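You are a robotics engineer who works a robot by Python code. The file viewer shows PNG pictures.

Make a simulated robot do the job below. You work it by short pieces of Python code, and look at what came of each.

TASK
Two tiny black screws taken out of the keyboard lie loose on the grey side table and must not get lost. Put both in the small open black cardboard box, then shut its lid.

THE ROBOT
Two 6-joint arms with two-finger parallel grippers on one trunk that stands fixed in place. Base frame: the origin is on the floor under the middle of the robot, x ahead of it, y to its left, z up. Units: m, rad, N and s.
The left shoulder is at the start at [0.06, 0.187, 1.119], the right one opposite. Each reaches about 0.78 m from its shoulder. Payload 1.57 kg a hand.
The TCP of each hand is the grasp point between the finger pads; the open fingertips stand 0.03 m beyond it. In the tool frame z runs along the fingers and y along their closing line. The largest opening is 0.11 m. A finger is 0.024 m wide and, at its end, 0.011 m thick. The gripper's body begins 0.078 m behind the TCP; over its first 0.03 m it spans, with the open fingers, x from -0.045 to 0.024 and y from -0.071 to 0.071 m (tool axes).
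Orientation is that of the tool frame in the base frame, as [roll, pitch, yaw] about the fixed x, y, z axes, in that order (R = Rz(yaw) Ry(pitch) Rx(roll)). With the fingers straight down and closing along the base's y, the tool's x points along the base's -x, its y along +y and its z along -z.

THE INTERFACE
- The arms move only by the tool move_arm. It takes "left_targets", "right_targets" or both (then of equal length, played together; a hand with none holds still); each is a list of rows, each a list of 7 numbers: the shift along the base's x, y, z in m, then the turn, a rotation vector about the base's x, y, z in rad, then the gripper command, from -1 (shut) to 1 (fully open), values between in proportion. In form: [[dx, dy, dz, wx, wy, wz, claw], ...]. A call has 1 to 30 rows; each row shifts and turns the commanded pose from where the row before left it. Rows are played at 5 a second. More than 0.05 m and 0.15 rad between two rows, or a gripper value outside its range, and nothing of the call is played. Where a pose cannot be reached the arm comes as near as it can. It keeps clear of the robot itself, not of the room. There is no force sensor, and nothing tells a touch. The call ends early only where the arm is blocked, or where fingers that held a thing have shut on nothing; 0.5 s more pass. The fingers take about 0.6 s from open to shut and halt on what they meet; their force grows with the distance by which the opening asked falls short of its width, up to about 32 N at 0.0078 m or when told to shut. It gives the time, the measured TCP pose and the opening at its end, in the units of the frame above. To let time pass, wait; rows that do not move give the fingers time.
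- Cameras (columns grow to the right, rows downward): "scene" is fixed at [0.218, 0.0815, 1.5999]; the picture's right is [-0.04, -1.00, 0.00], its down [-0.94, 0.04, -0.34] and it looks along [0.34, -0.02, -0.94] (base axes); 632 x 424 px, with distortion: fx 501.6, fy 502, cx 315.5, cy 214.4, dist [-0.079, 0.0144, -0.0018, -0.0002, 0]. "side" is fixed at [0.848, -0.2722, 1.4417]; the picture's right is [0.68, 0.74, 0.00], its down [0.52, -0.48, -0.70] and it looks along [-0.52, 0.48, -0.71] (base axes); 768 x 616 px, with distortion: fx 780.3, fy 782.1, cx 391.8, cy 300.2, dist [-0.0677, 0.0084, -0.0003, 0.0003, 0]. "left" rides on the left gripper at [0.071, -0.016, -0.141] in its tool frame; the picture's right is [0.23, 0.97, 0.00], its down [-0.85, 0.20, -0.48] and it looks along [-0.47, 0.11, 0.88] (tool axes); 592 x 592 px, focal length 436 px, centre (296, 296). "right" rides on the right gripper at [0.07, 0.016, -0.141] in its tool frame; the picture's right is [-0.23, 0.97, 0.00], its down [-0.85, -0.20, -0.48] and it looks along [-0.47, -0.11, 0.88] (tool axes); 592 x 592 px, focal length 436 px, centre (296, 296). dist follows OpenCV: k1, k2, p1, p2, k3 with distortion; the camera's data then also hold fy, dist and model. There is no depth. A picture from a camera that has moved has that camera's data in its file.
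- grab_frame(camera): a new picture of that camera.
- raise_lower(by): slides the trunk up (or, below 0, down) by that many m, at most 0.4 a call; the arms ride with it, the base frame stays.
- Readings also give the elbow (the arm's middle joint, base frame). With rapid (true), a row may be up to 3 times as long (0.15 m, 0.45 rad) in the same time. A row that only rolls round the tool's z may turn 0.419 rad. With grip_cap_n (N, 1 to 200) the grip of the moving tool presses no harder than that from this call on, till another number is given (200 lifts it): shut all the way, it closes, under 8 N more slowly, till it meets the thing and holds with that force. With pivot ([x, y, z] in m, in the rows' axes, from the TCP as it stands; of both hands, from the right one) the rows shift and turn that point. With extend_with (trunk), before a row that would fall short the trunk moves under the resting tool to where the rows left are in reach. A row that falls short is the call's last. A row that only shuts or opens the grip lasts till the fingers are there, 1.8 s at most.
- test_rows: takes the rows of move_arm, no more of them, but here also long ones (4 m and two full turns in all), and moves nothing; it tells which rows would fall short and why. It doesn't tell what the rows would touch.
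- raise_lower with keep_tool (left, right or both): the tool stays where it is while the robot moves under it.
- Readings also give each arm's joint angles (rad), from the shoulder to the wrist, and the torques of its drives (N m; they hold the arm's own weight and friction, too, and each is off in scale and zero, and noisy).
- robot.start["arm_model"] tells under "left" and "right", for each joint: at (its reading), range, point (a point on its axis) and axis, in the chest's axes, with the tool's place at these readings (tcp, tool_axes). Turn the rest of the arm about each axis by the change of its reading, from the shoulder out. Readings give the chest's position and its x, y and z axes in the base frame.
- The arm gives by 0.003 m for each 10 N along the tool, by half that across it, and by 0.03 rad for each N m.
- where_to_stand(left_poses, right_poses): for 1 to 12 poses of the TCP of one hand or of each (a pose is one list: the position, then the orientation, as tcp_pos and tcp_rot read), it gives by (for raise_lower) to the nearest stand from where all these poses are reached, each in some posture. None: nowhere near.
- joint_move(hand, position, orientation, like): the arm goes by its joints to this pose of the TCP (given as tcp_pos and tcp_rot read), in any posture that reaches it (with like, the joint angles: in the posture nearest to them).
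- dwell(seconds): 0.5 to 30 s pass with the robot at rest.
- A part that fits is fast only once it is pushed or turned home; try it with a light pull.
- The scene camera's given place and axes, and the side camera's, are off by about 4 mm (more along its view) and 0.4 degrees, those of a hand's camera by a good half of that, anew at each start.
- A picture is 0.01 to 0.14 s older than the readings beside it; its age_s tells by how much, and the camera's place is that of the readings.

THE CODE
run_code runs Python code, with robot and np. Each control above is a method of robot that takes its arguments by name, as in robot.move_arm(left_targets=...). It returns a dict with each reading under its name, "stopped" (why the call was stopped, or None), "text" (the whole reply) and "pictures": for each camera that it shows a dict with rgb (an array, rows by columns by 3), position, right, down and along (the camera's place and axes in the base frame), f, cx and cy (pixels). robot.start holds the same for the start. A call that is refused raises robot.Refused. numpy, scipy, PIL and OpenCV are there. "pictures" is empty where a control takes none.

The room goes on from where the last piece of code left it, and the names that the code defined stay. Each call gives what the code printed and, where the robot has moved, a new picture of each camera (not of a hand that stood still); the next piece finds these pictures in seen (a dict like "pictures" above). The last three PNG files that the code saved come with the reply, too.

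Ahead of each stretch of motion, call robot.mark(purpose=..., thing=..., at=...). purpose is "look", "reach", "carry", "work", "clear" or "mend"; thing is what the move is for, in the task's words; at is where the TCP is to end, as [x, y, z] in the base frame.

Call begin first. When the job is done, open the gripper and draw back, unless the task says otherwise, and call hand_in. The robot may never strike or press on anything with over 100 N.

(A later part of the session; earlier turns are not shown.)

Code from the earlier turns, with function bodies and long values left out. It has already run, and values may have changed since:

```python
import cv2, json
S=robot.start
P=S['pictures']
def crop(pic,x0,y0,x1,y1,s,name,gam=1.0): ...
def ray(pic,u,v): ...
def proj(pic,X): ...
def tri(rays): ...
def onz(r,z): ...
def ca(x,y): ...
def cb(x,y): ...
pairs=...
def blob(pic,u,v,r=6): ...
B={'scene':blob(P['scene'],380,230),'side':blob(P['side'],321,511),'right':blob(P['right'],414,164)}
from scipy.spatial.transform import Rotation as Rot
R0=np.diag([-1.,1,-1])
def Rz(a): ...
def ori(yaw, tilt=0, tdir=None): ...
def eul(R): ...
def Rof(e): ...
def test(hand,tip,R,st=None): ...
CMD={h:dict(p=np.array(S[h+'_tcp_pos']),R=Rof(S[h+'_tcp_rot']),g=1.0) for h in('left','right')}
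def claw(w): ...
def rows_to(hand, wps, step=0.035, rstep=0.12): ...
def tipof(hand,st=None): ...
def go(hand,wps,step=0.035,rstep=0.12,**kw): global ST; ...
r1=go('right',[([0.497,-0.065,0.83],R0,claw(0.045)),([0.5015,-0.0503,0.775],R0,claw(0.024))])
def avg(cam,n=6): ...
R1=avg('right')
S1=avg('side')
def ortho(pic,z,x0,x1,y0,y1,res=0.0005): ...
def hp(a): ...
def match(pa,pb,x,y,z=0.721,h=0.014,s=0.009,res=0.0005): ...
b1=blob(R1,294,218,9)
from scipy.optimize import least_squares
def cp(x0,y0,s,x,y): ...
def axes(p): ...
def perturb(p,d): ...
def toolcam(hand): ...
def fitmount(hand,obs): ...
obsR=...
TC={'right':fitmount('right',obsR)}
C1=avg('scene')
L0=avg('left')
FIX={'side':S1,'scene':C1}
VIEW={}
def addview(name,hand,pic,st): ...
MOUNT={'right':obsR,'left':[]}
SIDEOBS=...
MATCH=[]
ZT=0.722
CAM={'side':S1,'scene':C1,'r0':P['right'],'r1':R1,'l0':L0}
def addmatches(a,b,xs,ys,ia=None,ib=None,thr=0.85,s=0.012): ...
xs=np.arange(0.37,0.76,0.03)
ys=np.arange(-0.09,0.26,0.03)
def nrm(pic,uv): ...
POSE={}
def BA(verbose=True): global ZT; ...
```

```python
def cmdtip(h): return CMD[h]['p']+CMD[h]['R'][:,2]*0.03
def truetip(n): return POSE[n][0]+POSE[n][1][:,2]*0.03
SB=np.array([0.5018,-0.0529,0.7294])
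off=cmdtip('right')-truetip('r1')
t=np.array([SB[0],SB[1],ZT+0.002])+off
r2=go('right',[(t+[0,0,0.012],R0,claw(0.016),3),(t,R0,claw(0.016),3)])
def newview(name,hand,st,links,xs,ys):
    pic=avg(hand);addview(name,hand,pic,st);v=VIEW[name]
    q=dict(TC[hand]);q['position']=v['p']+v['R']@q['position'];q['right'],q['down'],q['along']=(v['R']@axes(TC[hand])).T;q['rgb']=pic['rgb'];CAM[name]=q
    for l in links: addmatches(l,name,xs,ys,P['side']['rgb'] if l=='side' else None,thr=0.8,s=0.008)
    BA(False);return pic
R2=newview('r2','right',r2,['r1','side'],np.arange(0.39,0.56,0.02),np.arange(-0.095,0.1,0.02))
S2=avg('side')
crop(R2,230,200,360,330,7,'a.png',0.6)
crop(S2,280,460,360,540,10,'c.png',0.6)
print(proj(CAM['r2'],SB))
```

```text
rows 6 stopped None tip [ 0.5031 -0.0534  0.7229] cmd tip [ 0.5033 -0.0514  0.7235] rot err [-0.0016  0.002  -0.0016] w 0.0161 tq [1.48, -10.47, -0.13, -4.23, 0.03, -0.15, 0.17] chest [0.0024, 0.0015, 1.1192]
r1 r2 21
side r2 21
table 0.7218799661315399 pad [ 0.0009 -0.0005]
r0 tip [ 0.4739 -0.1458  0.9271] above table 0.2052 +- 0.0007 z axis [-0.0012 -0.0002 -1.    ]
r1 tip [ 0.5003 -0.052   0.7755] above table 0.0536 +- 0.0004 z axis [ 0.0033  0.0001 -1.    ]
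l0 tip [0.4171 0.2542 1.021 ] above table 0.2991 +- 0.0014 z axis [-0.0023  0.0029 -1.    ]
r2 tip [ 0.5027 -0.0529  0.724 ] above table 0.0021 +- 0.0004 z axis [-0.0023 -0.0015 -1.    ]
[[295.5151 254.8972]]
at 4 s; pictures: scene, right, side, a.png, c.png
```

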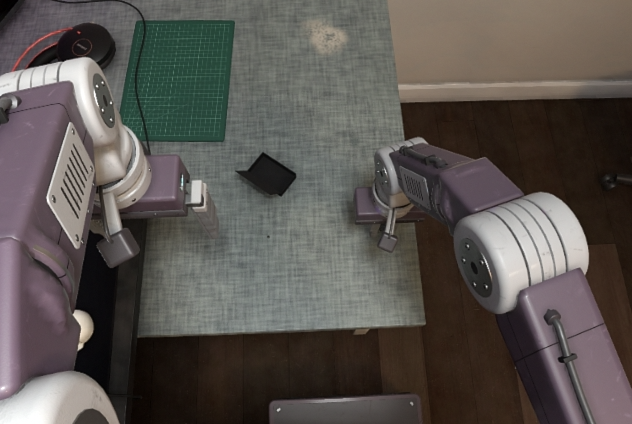

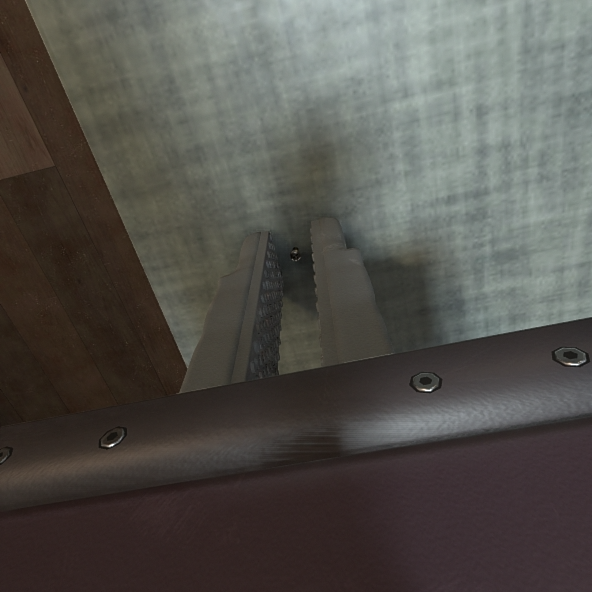

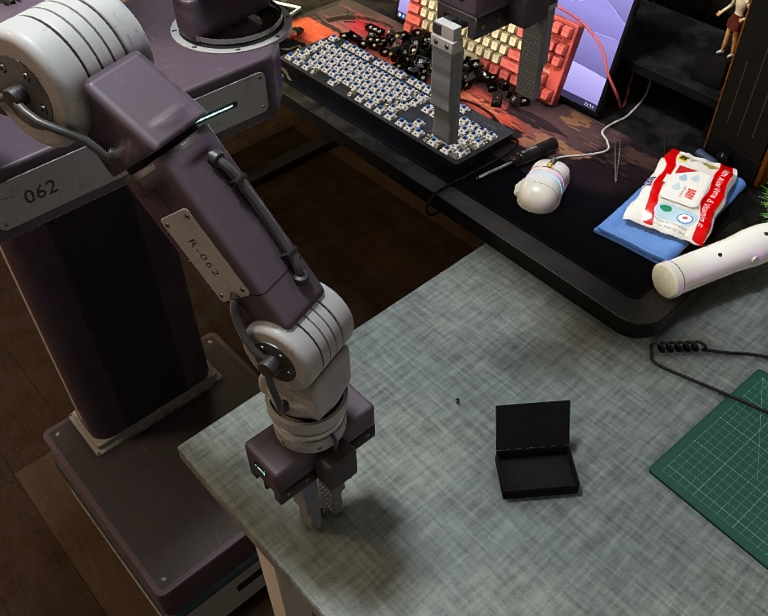

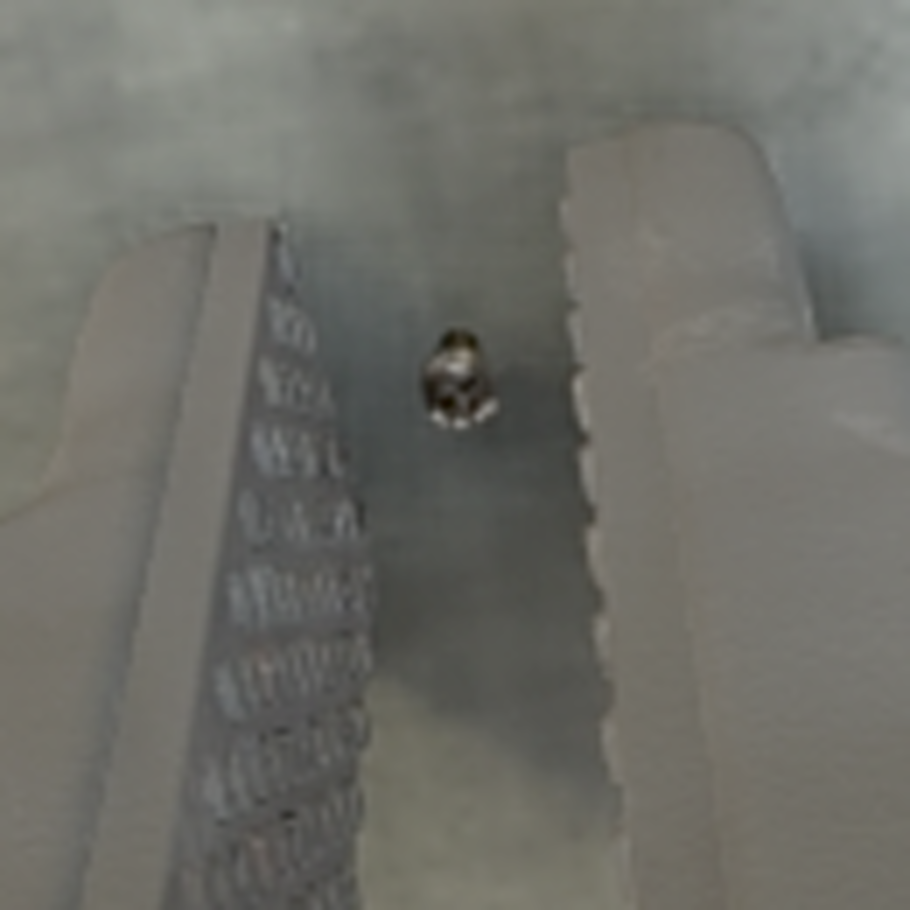

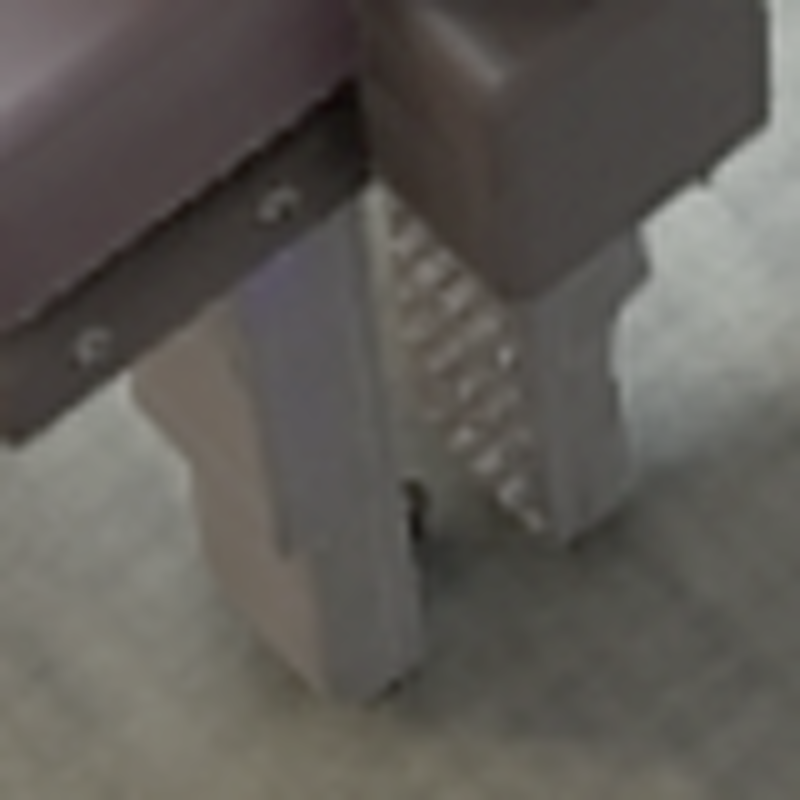

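```python
r3=go('right',[(cmdtip('right'),R0,-1,1)],grip_cap_n=7)
print(r3['text'][:300])
R3=avg('right',3)
crop(R3,230,200,360,330,7,'a.png',0.6)
BOX={}
for k,(a,b) in pairs.items():
    BOX[k],e=tri([ray(CAM['side'],*ca(*a)),ray(CAM['scene'],*cb(*b))]);print(k,BOX[k],e)
print('bottom',onz(ray(CAM['side'],*ca(381,714)),ZT),onz(ray(CAM['side'],*ca(826,677)),ZT))
for k in('frontL','frontR','hingeL','hingeR'): print(k,onz(ray(CAM['side'],*ca(*pairs[k][0])),ZT+0.016))
```

```text
rows 1 stopped None tip [ 0.5025 -0.0532  0.7251] cmd tip [ 0.5033 -0.0514  0.7235] rot err [-0.0036  0.001   0.0004] w 0.0038 tq [1.29, -10.54, 0.05, -4.24, 0.03, -0.07, 0.21] chest [0.0024, 0.0015, 1.1191]
clock: 5.5
left_tcp_pos: [0.4172, 0.2543, 1.0511]
left_tcp_rot: [3.141, -0.003, 3.141]
left_gripper_width: 0.1097
left_joint angles: [0.183, 0.325, 0.0, 1.717, 0.0, 1.1, -0.183]
left_joint torques: [0.01, -10.02, -0.04, -3.58, -0.01, 0.1, 0.06]
left_elbow: [0.1806, 0.2088, 1.3807]
right_tcp_pos: [0.
screwA [0.4997 0.1506 0.7279] [0.0002, 0.0002]
lidL [0.5589 0.1413 0.7837] [0.0005, 0.0005]
lidR [0.6073 0.2045 0.7836] [0.0004, 0.0004]
frontL [0.6174 0.0969 0.7379] [0.0004, 0.0004]
frontR [0.6659 0.1585 0.7386] [0.0004, 0.0004]
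hingeL [0.5789 0.1301 0.7355] [0.002, 0.002]
hingeR [0.6279 0.1875 0.7395] [0.0014, 0.0014]
bottom [0.6181 0.097  0.7219] [0.6667 0.1595 0.7219]
frontL [0.6173 0.0965 0.7379]
frontR [0.6659 0.1593 0.7379]
hingeL [0.579  0.1269 0.7379]
hingeR [0.6279 0.1899 0.7379]
at 6 s; pictures: scene, right, side, a.png
```

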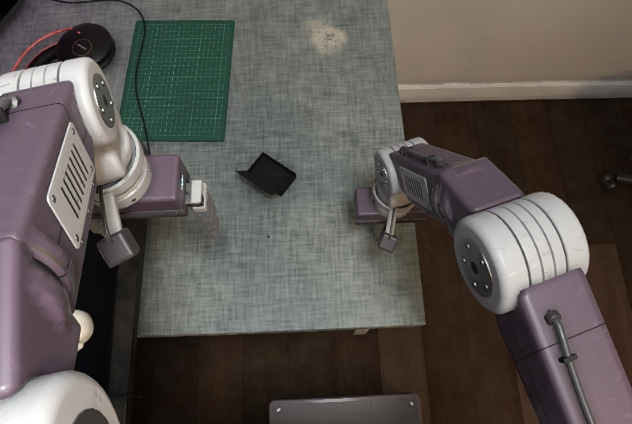

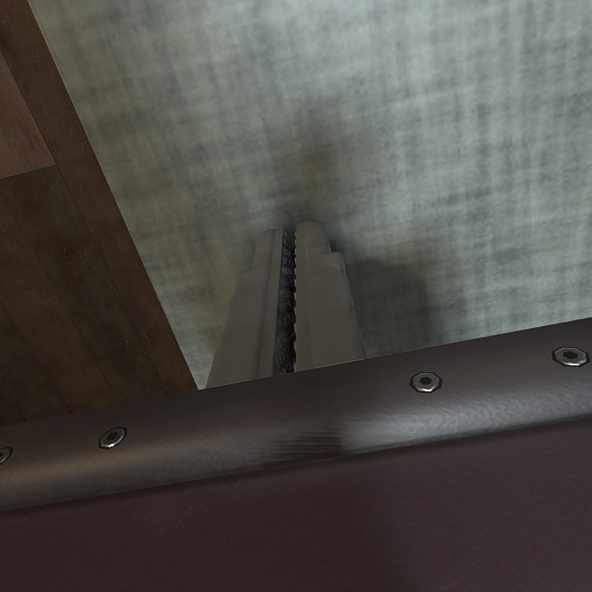

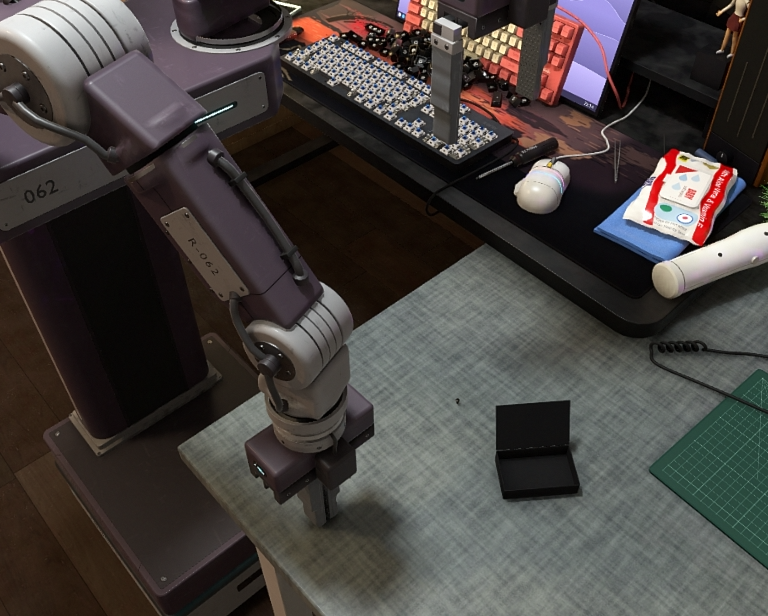

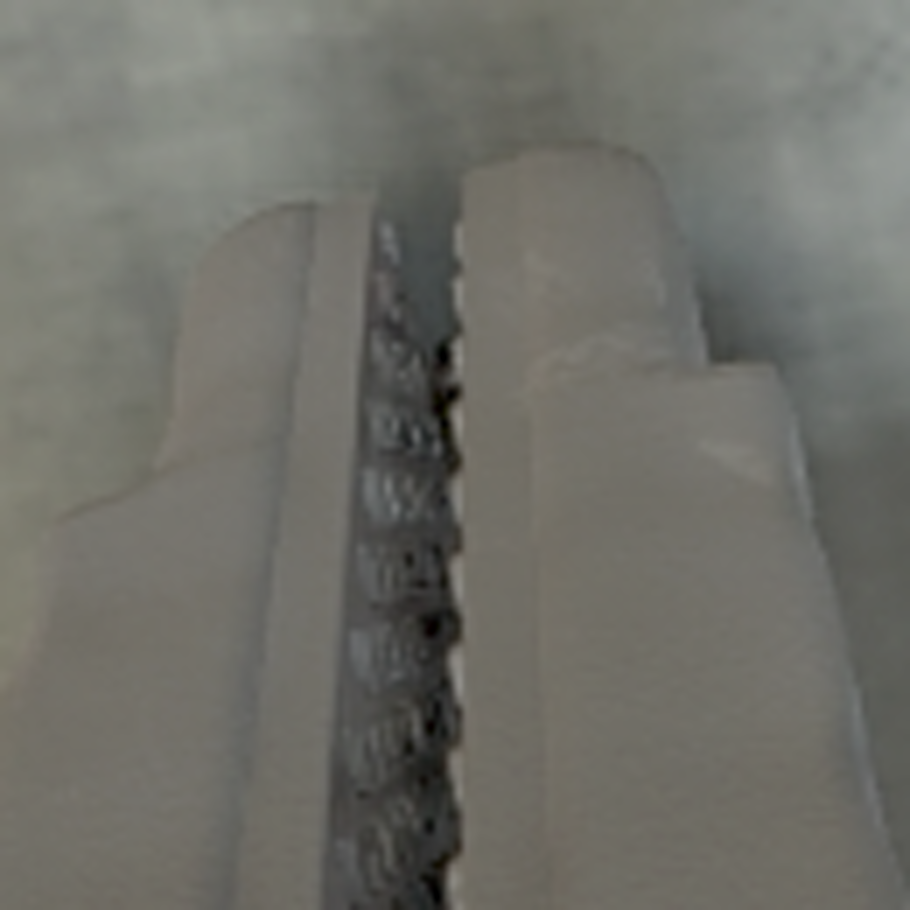

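```python
BC=np.array([0.6225,0.1432,0]);U=Rz(52.2)@np.array([1.,0,0]);N=Rz(52.2-90)@np.array([1.,0,0]);Z=np.array([0,0,1.])
RB=ori(52.2,33)
t0=cmdtip('right')
over=BC+U*0.003+Z*0.758
def slerp(Ra,Rb,s): return Rot.from_rotvec(Rot.from_matrix(Rb@Ra.T).as_rotvec()*s).as_matrix()@Ra
wps=[(t0+Z*0.012,R0,-1,1),(t0+[0.004,0.006,0.035],slerp(R0,RB,0.05),-1,1),(over-U*0.03+Z*0.015,slerp(R0,RB,0.95),-1,9),(over,RB,-1,2)]
rows,_=rows_to('right',wps+[(BC+U*0.005+Z*0.732,RB,-1,3)])
tx=robot.test_rows(right_targets=rows)['text'];print(tx)
if tx.startswith('every'):
    robot.mark(purpose='carry',thing='first tiny black screw',at=[float(v) for v in BC+U*0.005+Z*0.733-RB[:,2]*0.03])
    r4=go('right',wps)
    R4=newview('r4','right',r4,['side'],np.arange(0.5,0.76,0.02),np.arange(-0.06,0.26,0.02))
    S4=avg('side',3)
    crop(R4,150,120,450,370,3,'a.png',0.6)
    crop(S4,440,380,600,520,6,'c.png',0.6)
```

```text
every row is in reach
rows 13 stopped None tip [0.6232 0.1453 0.7602] cmd tip [0.6243 0.1456 0.758 ] rot err [ 0.0016  0.0004 -0.0046] w 0.0038 tq [1.32, -11.53, 0.14, -5.56, 0.26, -0.44, 0.21] chest [0.0025, 0.0004, 1.1195]
side r4 15
table 0.7219044632902398 pad [ 0.0009 -0.0005]
r0 tip [ 0.4738 -0.1457  0.9271] above table 0.2052 +- 0.0007 z axis [-0.0012 -0.0003 -1.    ]
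r1 tip [ 0.5001 -0.0518  0.7755] above table 0.0536 +- 0.0004 z axis [ 0.0032  0.0001 -1.    ]
l0 tip [0.4171 0.2542 1.021 ] above table 0.2991 +- 0.0013 z axis [-0.0023  0.0029 -1.    ]
r2 tip [ 0.5025 -0.0528  0.724 ] above table 0.0021 +- 0.0004 z axis [-0.0024 -0.0016 -1.    ]
r4 tip [0.6236 0.1448 0.76  ] above table 0.0381 +- 0.0006 z axis [ 0.3353  0.4302 -0.8382]
at 9 s; pictures: scene, right, side, a.png, c.png
```

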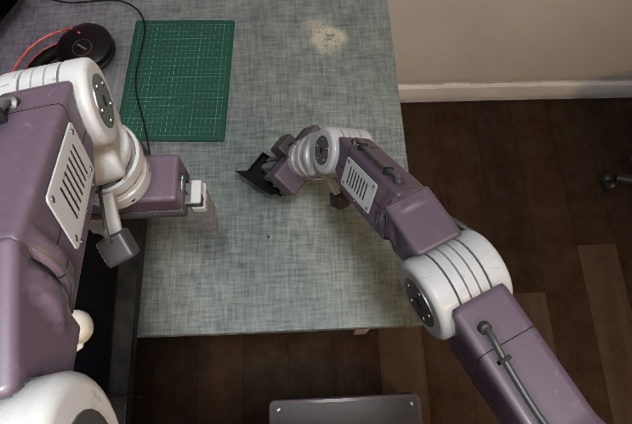

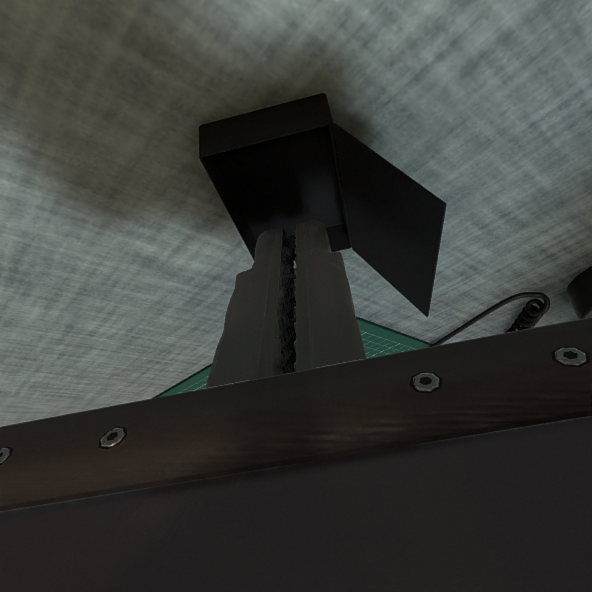

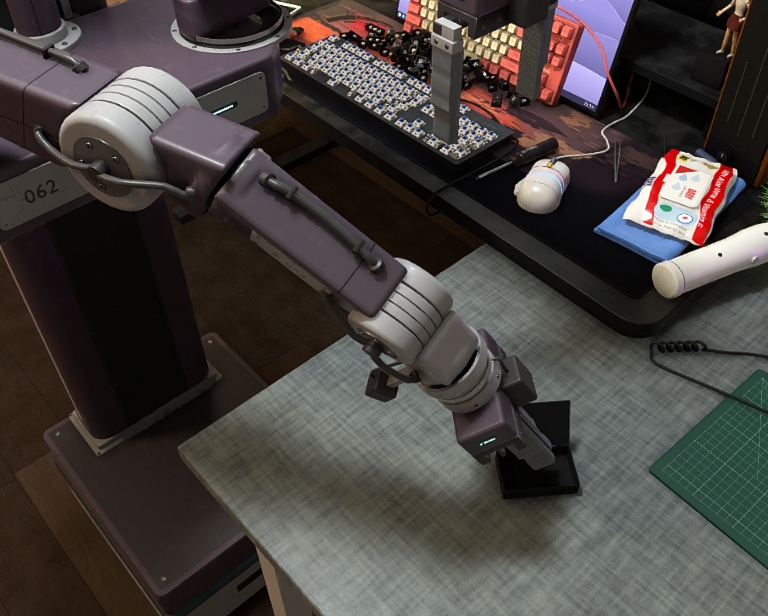

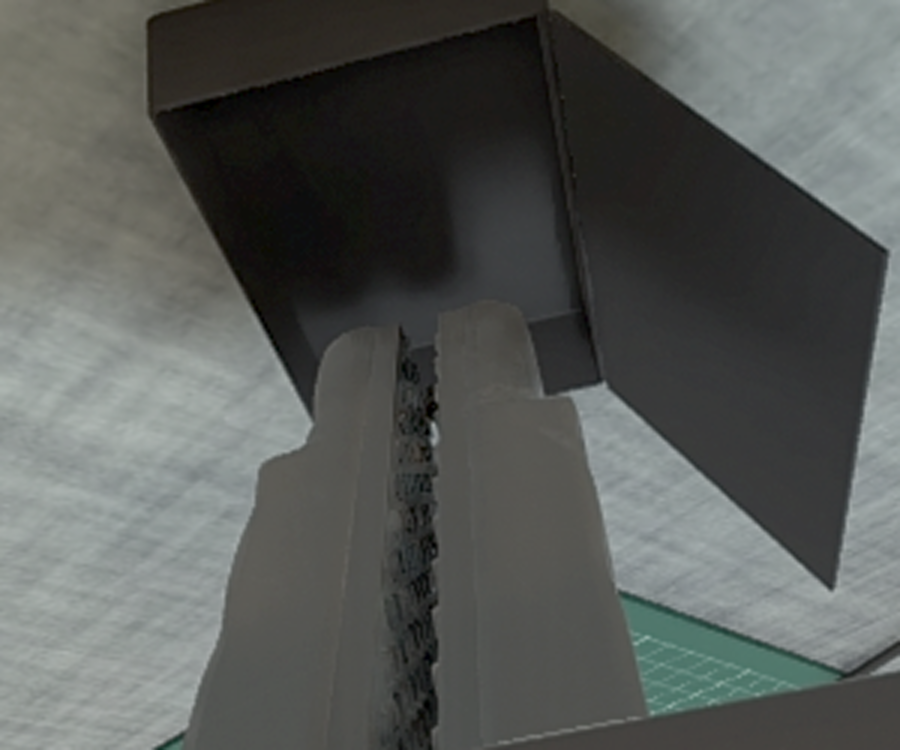

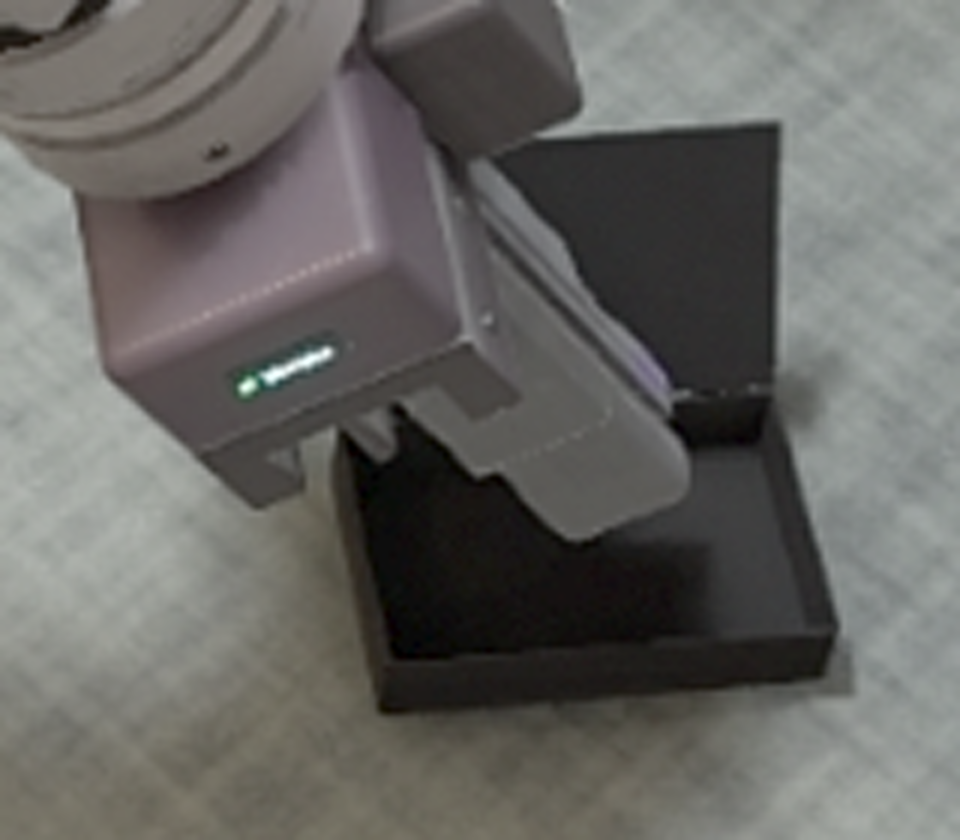

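```python
for k,uv in {'frontL':(152,113),'hingeL':(552,9),'hingeR':(605,381),'lidL':(888,251),'lidR':(834,591)}.items():
    X,e=tri([ray(CAM['side'],*ca(*pairs[k][0])),ray(CAM['r4'],*cp(150,120,3,*uv))]);BOX[k]=X
    print(k,X,e,'u,n',(X-BC)@U,(X-BC)@N)
t=truetip('r4');print('tip u,n',(t-BC)@U,(t-BC)@N,t[2])
```

```text
frontL [0.6175 0.0964 0.7393] [0.0004, 0.0004] u,n -0.040027196904919314 0.024676098201705687
hingeL [0.5788 0.1271 0.7384] [0.0002, 0.0002] u,n -0.03947939795397849 -0.02462586695755647
hingeR [0.6278 0.1899 0.738 ] [0.0002, 0.0002] u,n 0.04019681396010549 -0.02440915056292051
lidL [0.5584 0.1427 0.7831] [0.0004, 0.0004] u,n -0.039670710183094 -0.050400376364509406
lidR [0.6071 0.2053 0.7839] [0.0003, 0.0003] u,n 0.039625027380224095 -0.05027133206857803
tip u,n 0.0019414160451610024 -7.721889945144013e-05 0.7599904165114293
at 9 s; pictures: none, as the robot has not moved
```

```python
off=cmdtip('right')-truetip('r4')
t=BC+U*0.012+Z*0.7325+off
r5=go('right',[(t-U*0.002+Z*0.005,RB,-1,2),(t,RB,-1,2)])
print(np.array([(tipof('right')-BC)@U,(tipof('right')-BC)@N]))
if r5['stopped'] is None and abs((tipof('right')-BC)@N)<0.004 and tipof('right')[2]<0.737:
    robot.mark(purpose='clear',thing='first tiny black screw',at=[float(v) for v in CMD['right']['p']])
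    r6=go('right',[(t,RB,claw(0.0135),1)])
R6=avg('right');S6=avg('side',3)
crop(R6,200,150,400,350,5,'a.png',0.45)
crop(S6,440,380,600,520,6,'c.png',0.5)
```

```text
rows 4 stopped None tip [0.6288 0.1483 0.7454] cmd tip [0.6306 0.1535 0.7305] rot err [ 0.0016  0.0004 -0.0046] w 0.0038 tq [1.93, -10.97, -0.09, -5.34, 0.43, -0.52, 0.13] chest [0.0024, 0.0004, 1.1197]
[0.0079 0.0018]
at 10 s; pictures: scene, right, side, a.png, c.png
```

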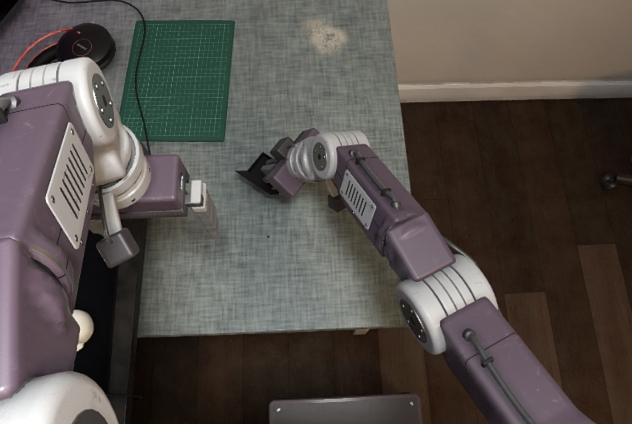

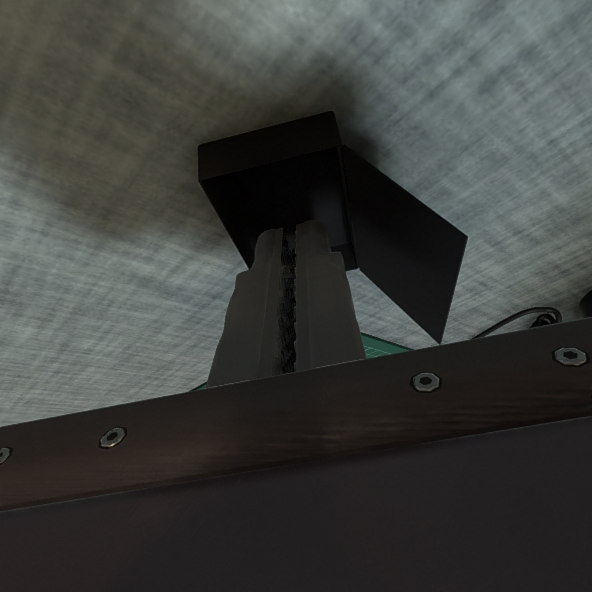

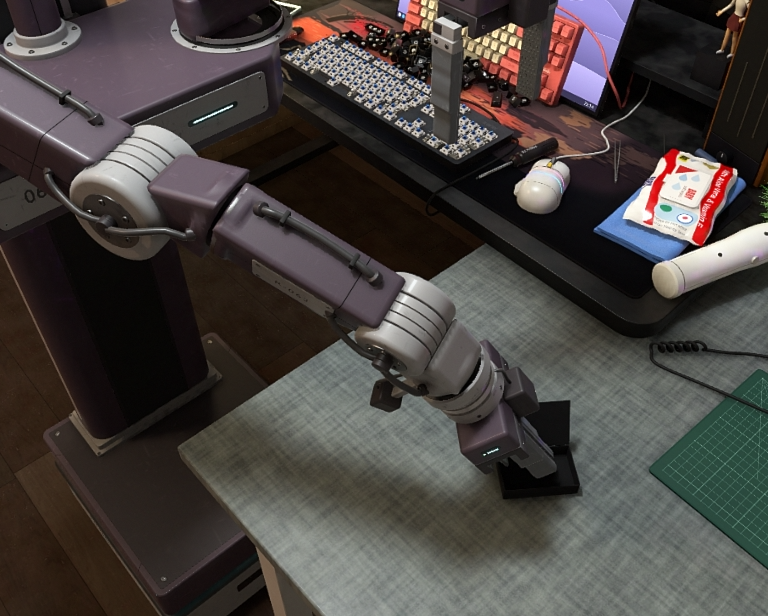

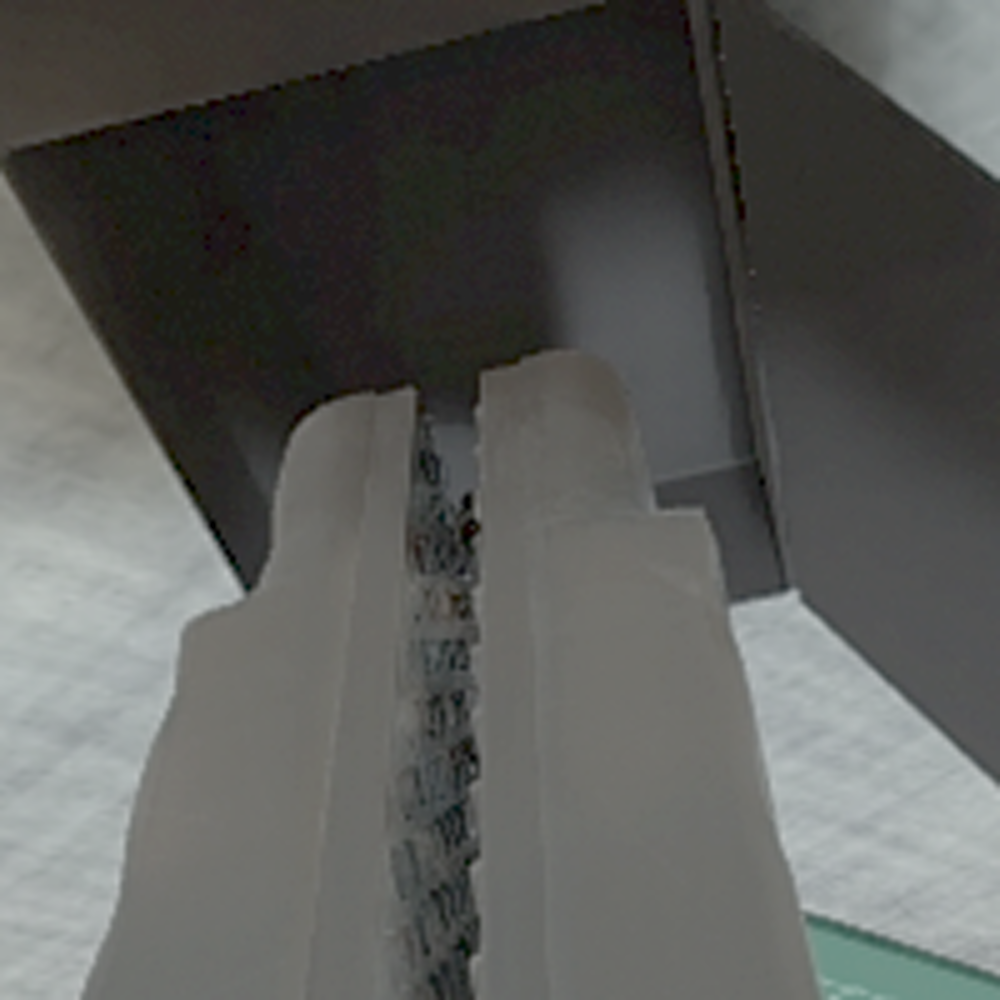

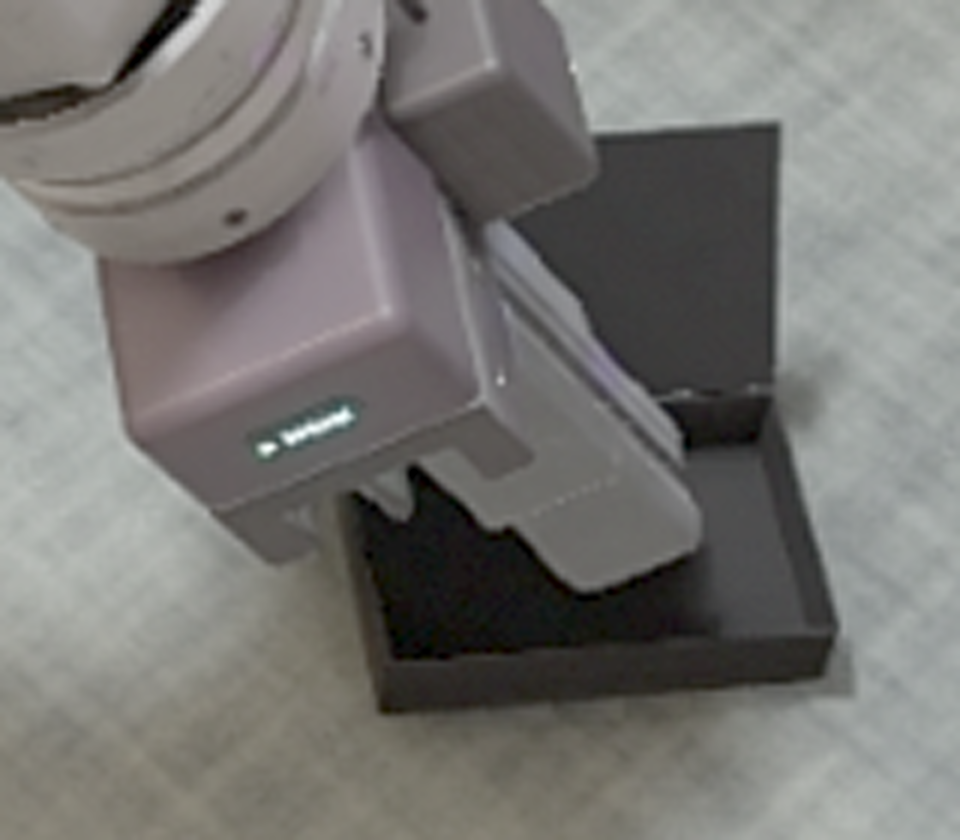

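```python
print(r4['text']);print(r5['text'])
print(r5.keys())
```

```text
clock: 8.9
left_tcp_pos: [0.417, 0.2546, 1.0511]
left_tcp_rot: [-3.141, -0.003, 3.141]
left_gripper_width: 0.1097
left_joint angles: [0.185, 0.323, 0.0, 1.719, 0.0, 1.1, -0.185]
left_joint torques: [-0.35, -9.23, 0.09, -4.23, -0.01, 0.08, 0.04]
left_elbow: [0.1783, 0.2087, 1.3842]
right_tcp_pos: [0.6131, 0.1324, 0.7853]
right_tcp_rot: [3.14, 0.577, -2.236]
right_gripper_width: 0.0038
right_joint angles: [-0.426, 1.539, 0.0, 0.59, 0.511, 0.546, -0.859]
right_joint torques: [1.32, -11.53, 0.14, -5.56, 0.26, -0.44, 0.21]
right_elbow: [0.3225, -0.0711, 1.0926]
right joints allow a turn about the tool's z of: [3.84, -2.094]
trunk travel left (down, up): [-0.647, 0.343]
chest position: [0.0025, 0.0004, 1.1195]
chest axes: [[1.0, 0.0, -0.0018], [0.0, 1.0, -0.0009], [0.0018, 0.0009, 1.0]]
clock: 9.8
left_tcp_pos: [0.4169, 0.2545, 1.0513]
left_tcp_rot: [-3.141, -0.003, 3.141]
left_gripper_width: 0.1097
left_joint angles: [0.185, 0.323, 0.0, 1.719, 0.0, 1.1, -0.185]
left_joint torques: [-0.18, -8.95, 0.16, -3.6, -0.05, -0.02, 0.09]
left_elbow: [0.1783, 0.2087, 1.3842]
right_tcp_pos: [0.6187, 0.1354, 0.7705]
right_tcp_rot: [3.14, 0.577, -2.236]
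right_gripper_width: 0.0038
right_joint angles: [-0.429, 1.744, 0.0, 0.209, 0.401, 0.703, -0.721]
right_joint torques: [1.93, -10.97, -0.09, -5.34, 0.43, -0.52, 0.13]
right_elbow: [0.3107, -0.0743, 1.0371]
right hand out of reach, approached as far as the arm can: row 2 (row 2: the arm is stretched; short by 0.008 m and 0.0 rad)
right joints allow a turn about the tool's z of: [3.665, -2.269]
trunk travel left (down, up): [-0.647, 0.343]
chest position: [0.0024, 0.0004, 1.1197]
chest axes: [[1.0, 0.0, -0.0017], [0.0, 1.0, -0.0008], [0.0017, 0.0008, 1.0]]
dict_keys(['stopped', 'text', 'clock', 'left_tcp_pos', 'left_tcp_rot', 'left_gripper_width', 'left_joint angles', 'left_joint torques', 'left_elbow', 'right_tcp_pos', 'right_tcp_rot', 'right_gripper_width', 'right_joint angles', 'right_joint torques', 'right_elbow', 'right hand out of reach, approached as far as the arm can', "right joints allow a turn about the tool's z of", 'trunk travel left (down, up)', 'chest position', 'chest axes', 'pictures'])
at 10 s; pictures: none, as the robot has not moved
```

```python
print(robot.test_rows(right_targets=[[0,0,0.0005,0,0,0,-1]])['text'])
print(robot.test_rows(right_targets=[[0,0,-0.01,0,0,0,-1]])['text'])
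R5=newview('r5','right',r5,['side','r4'],np.arange(0.5,0.76,0.02),np.arange(-0.06,0.26,0.02))
tt=truetip('r5');print((tt-BC)@U,(tt-BC)@N,tt[2])
CMD['right']['p']=tt-RB[:,2]*0.03
RB2=ori(52.2,38)
rows,_=rows_to('right',[(BC+U*0.005+Z*0.7335,RB2,-1,3)])
print(np.array(rows),robot.test_rows(right_targets=rows)['text'])
```

```text
every row is in reach
right hand would fall short: row 1 (row 1: the arm is stretched; short by 0.005 m and 0.0 rad; the last pose is in reach with the trunk moved by -0.05 m; with extend_with the robot looks for a place from which the rows are in reach)
side r5 13
r4 r5 26
table 0.7220548644676745 pad [ 0.0009 -0.0005]
r0 tip [ 0.474  -0.1455  0.9273] above table 0.2052 +- 0.0007 z axis [-0.0011 -0.0003 -1.    ]
r1 tip [ 0.5004 -0.0516  0.7756] above table 0.0536 +- 0.0004 z axis [ 0.0033  0.0001 -1.    ]
l0 tip [0.4171 0.2543 1.0211] above table 0.299 +- 0.0013 z axis [-0.0023  0.0029 -1.    ]
r2 tip [ 0.5028 -0.0526  0.7242] above table 0.0021 +- 0.0004 z axis [-0.0024 -0.0015 -1.    ]
r4 tip [0.6249 0.1454 0.7593] above table 0.0373 +- 0.0006 z axis [ 0.3372  0.4289 -0.838 ]
r5 tip [0.6266 0.1471 0.7456] above table 0.0235 +- 0.0005 z axis [ 0.3333  0.4316 -0.8382]
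0.0055762966808961525 0.0008128235885117239 0.7455569908437267
[[-0.0008 -0.0006 -0.0045  0.023  -0.0178  0.     -1.    ]
 [-0.0008 -0.0005 -0.0045  0.023  -0.0178  0.     -1.    ]
 [-0.0008 -0.0005 -0.0045  0.023  -0.0178  0.     -1.    ]] every row is in reach
at 10 s; pictures: scene, side
```

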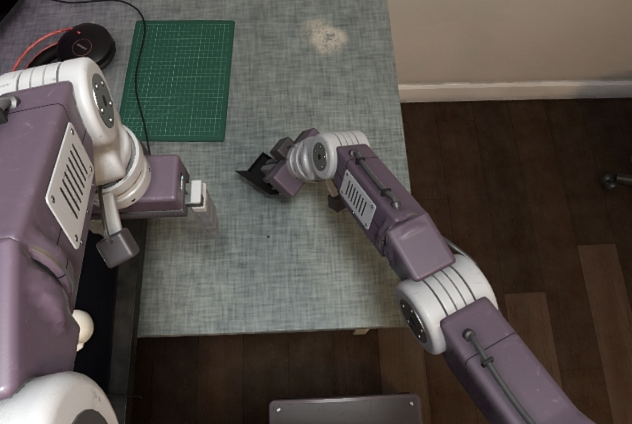

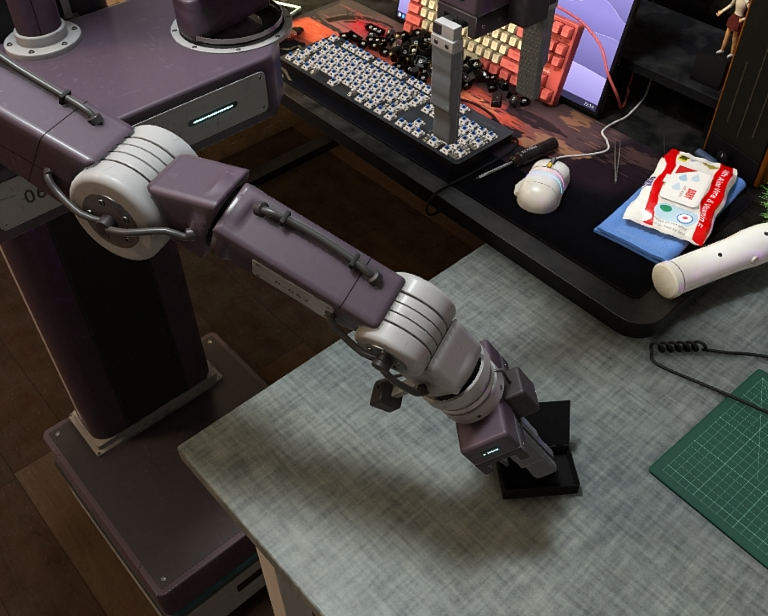

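```python
t=BC+U*0.005+Z*0.7335
robot.mark(purpose='carry',thing='first tiny black screw',at=[float(v) for v in t-RB2[:,2]*0.03])
r6=go('right',[(t,RB2,-1,3)])
print(np.array([(tipof('right')-BC)@U,(tipof('right')-BC)@N]),[k for k in r6 if 'reach' in k])
if r6['stopped'] is None and abs((tipof('right')-BC)@N)<0.004 and tipof('right')[2]<0.738:
    robot.mark(purpose='clear',thing='first tiny black screw',at=[float(v) for v in CMD['right']['p']])
    r7=go('right',[(t,RB2,claw(0.0135),1)])
R6=avg('right');S6=avg('side',3)
crop(R6,200,150,400,350,5,'a.png',0.45)
crop(S6,440,380,600,520,6,'c.png',0.5)
```

```text
rows 3 stopped None tip [0.6253 0.1486 0.7342] cmd tip [0.6256 0.1472 0.7335] rot err [ 0.0037 -0.0013 -0.0005] w 0.0038 tq [1.81, -9.88, -0.17, -4.63, 0.09, -0.2, 0.16] chest [0.0011, 0.0006, 1.1183]
[ 0.0059 -0.0011] []
rows 1 stopped None tip [0.6255 0.1483 0.7342] cmd tip [0.6256 0.1472 0.7335] rot err [ 0.0022 -0.0033 -0.0035] w 0.0138 tq [2.03, -10.37, -0.41, -4.51, 0.23, -0.35, 0.11] chest [0.0011, 0.0006, 1.1183]
at 12 s; pictures: scene, right, side, a.png, c.png
```

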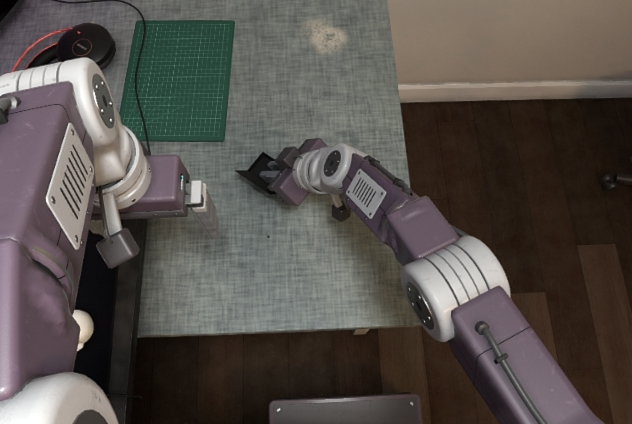

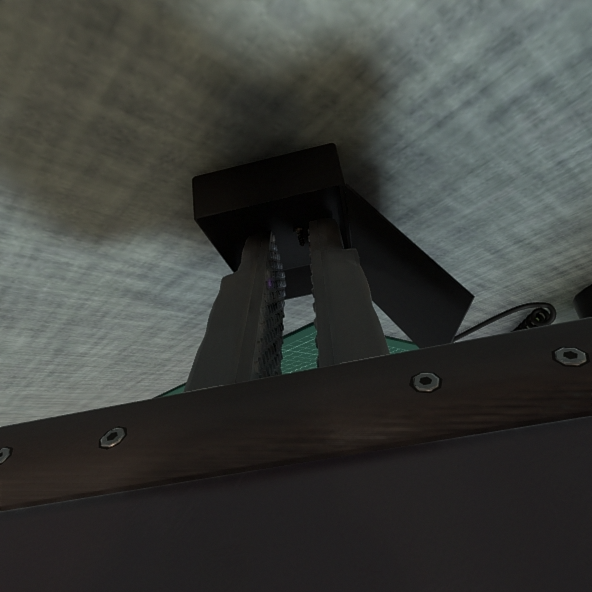

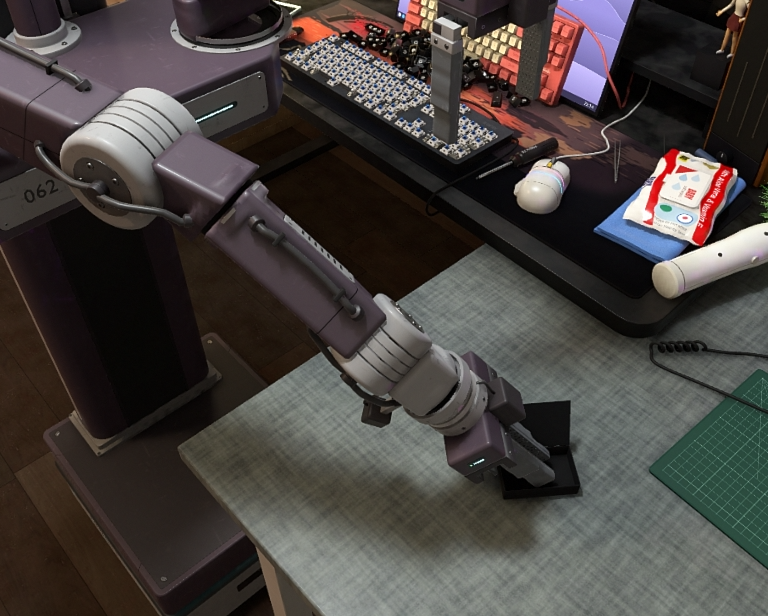

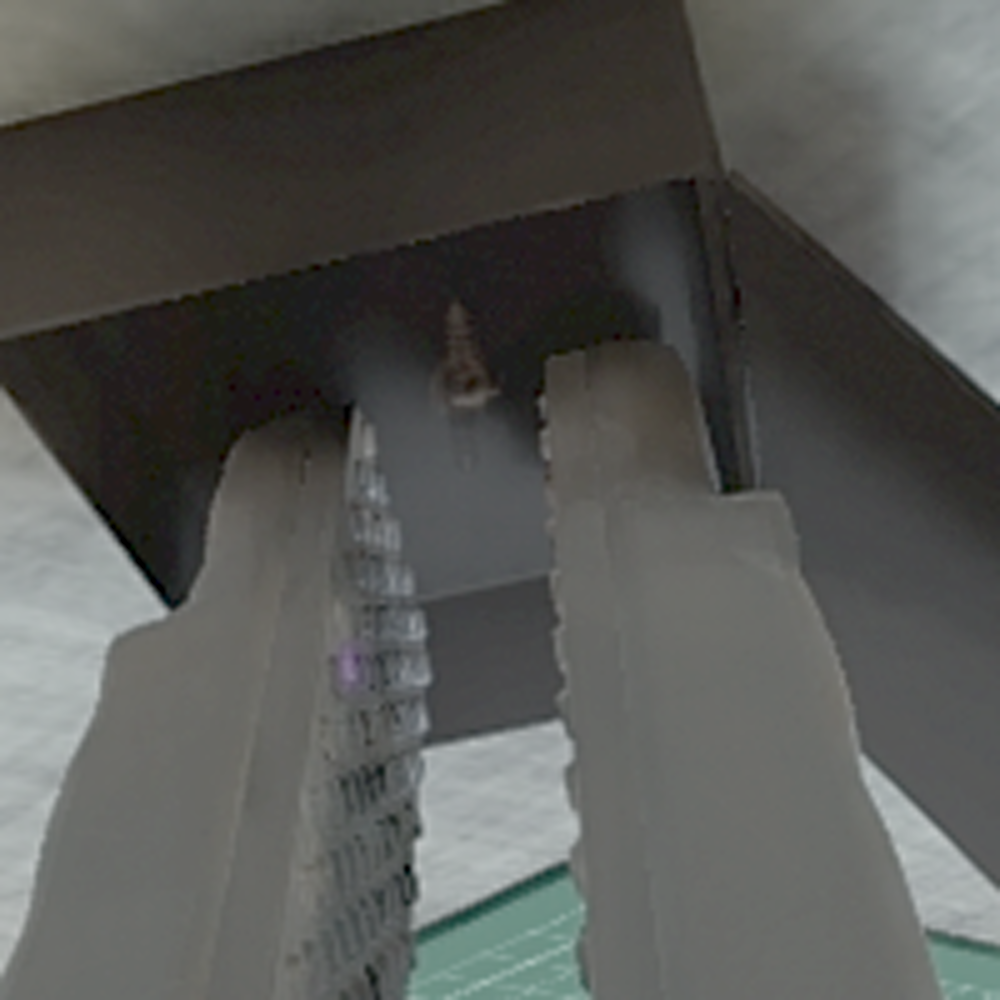

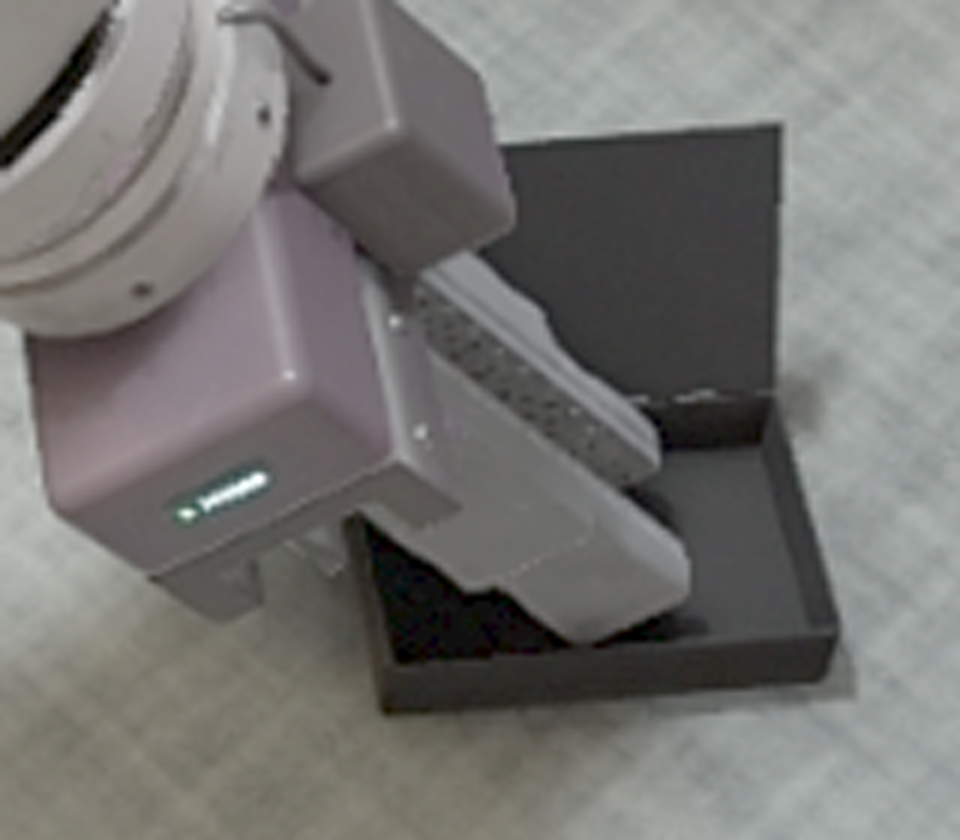

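```python
t=cmdtip('right');Rp=ori(15,10);end=np.array([0.49,-0.17,0.88])
wps=[(t-U*0.006+Z*0.014,RB2,claw(0.0135),1),(t-U*0.022+Z*0.045,RB2,claw(0.0135),2),(t-U*0.05+N*0.015+Z*0.075,slerp(RB2,Rp,0.12),claw(0.02),2),(end,Rp,1.0,8)]
rows,_=rows_to('right',wps)
tx=robot.test_rows(right_targets=rows)['text'];print(tx)
if tx.startswith('every'):
    robot.mark(purpose='clear',thing='small black cardboard box',at=[float(v) for v in end-Rp[:,2]*0.03])
    r8=go('right',wps)
S8=avg('side',3)
crop(S8,440,380,600,520,6,'c.png',0.5)
crop(L0,70,175,190,295,7,'a.png',0.6)
crop(L0,390,235,510,355,7,'b.png',0.5)
```

```text
every row is in reach
rows 13 stopped None tip [ 0.4907 -0.1696  0.8814] cmd tip [ 0.49 -0.17  0.88] rot err [-0.0025 -0.0043 -0.0008] w 0.1097 tq [1.43, -8.17, -0.13, -4.67, 0.01, -0.22, 0.23] chest [0.0018, 0.0004, 1.1182]
at 19 s; pictures: scene, right, side, c.png, a.png, b.png
```

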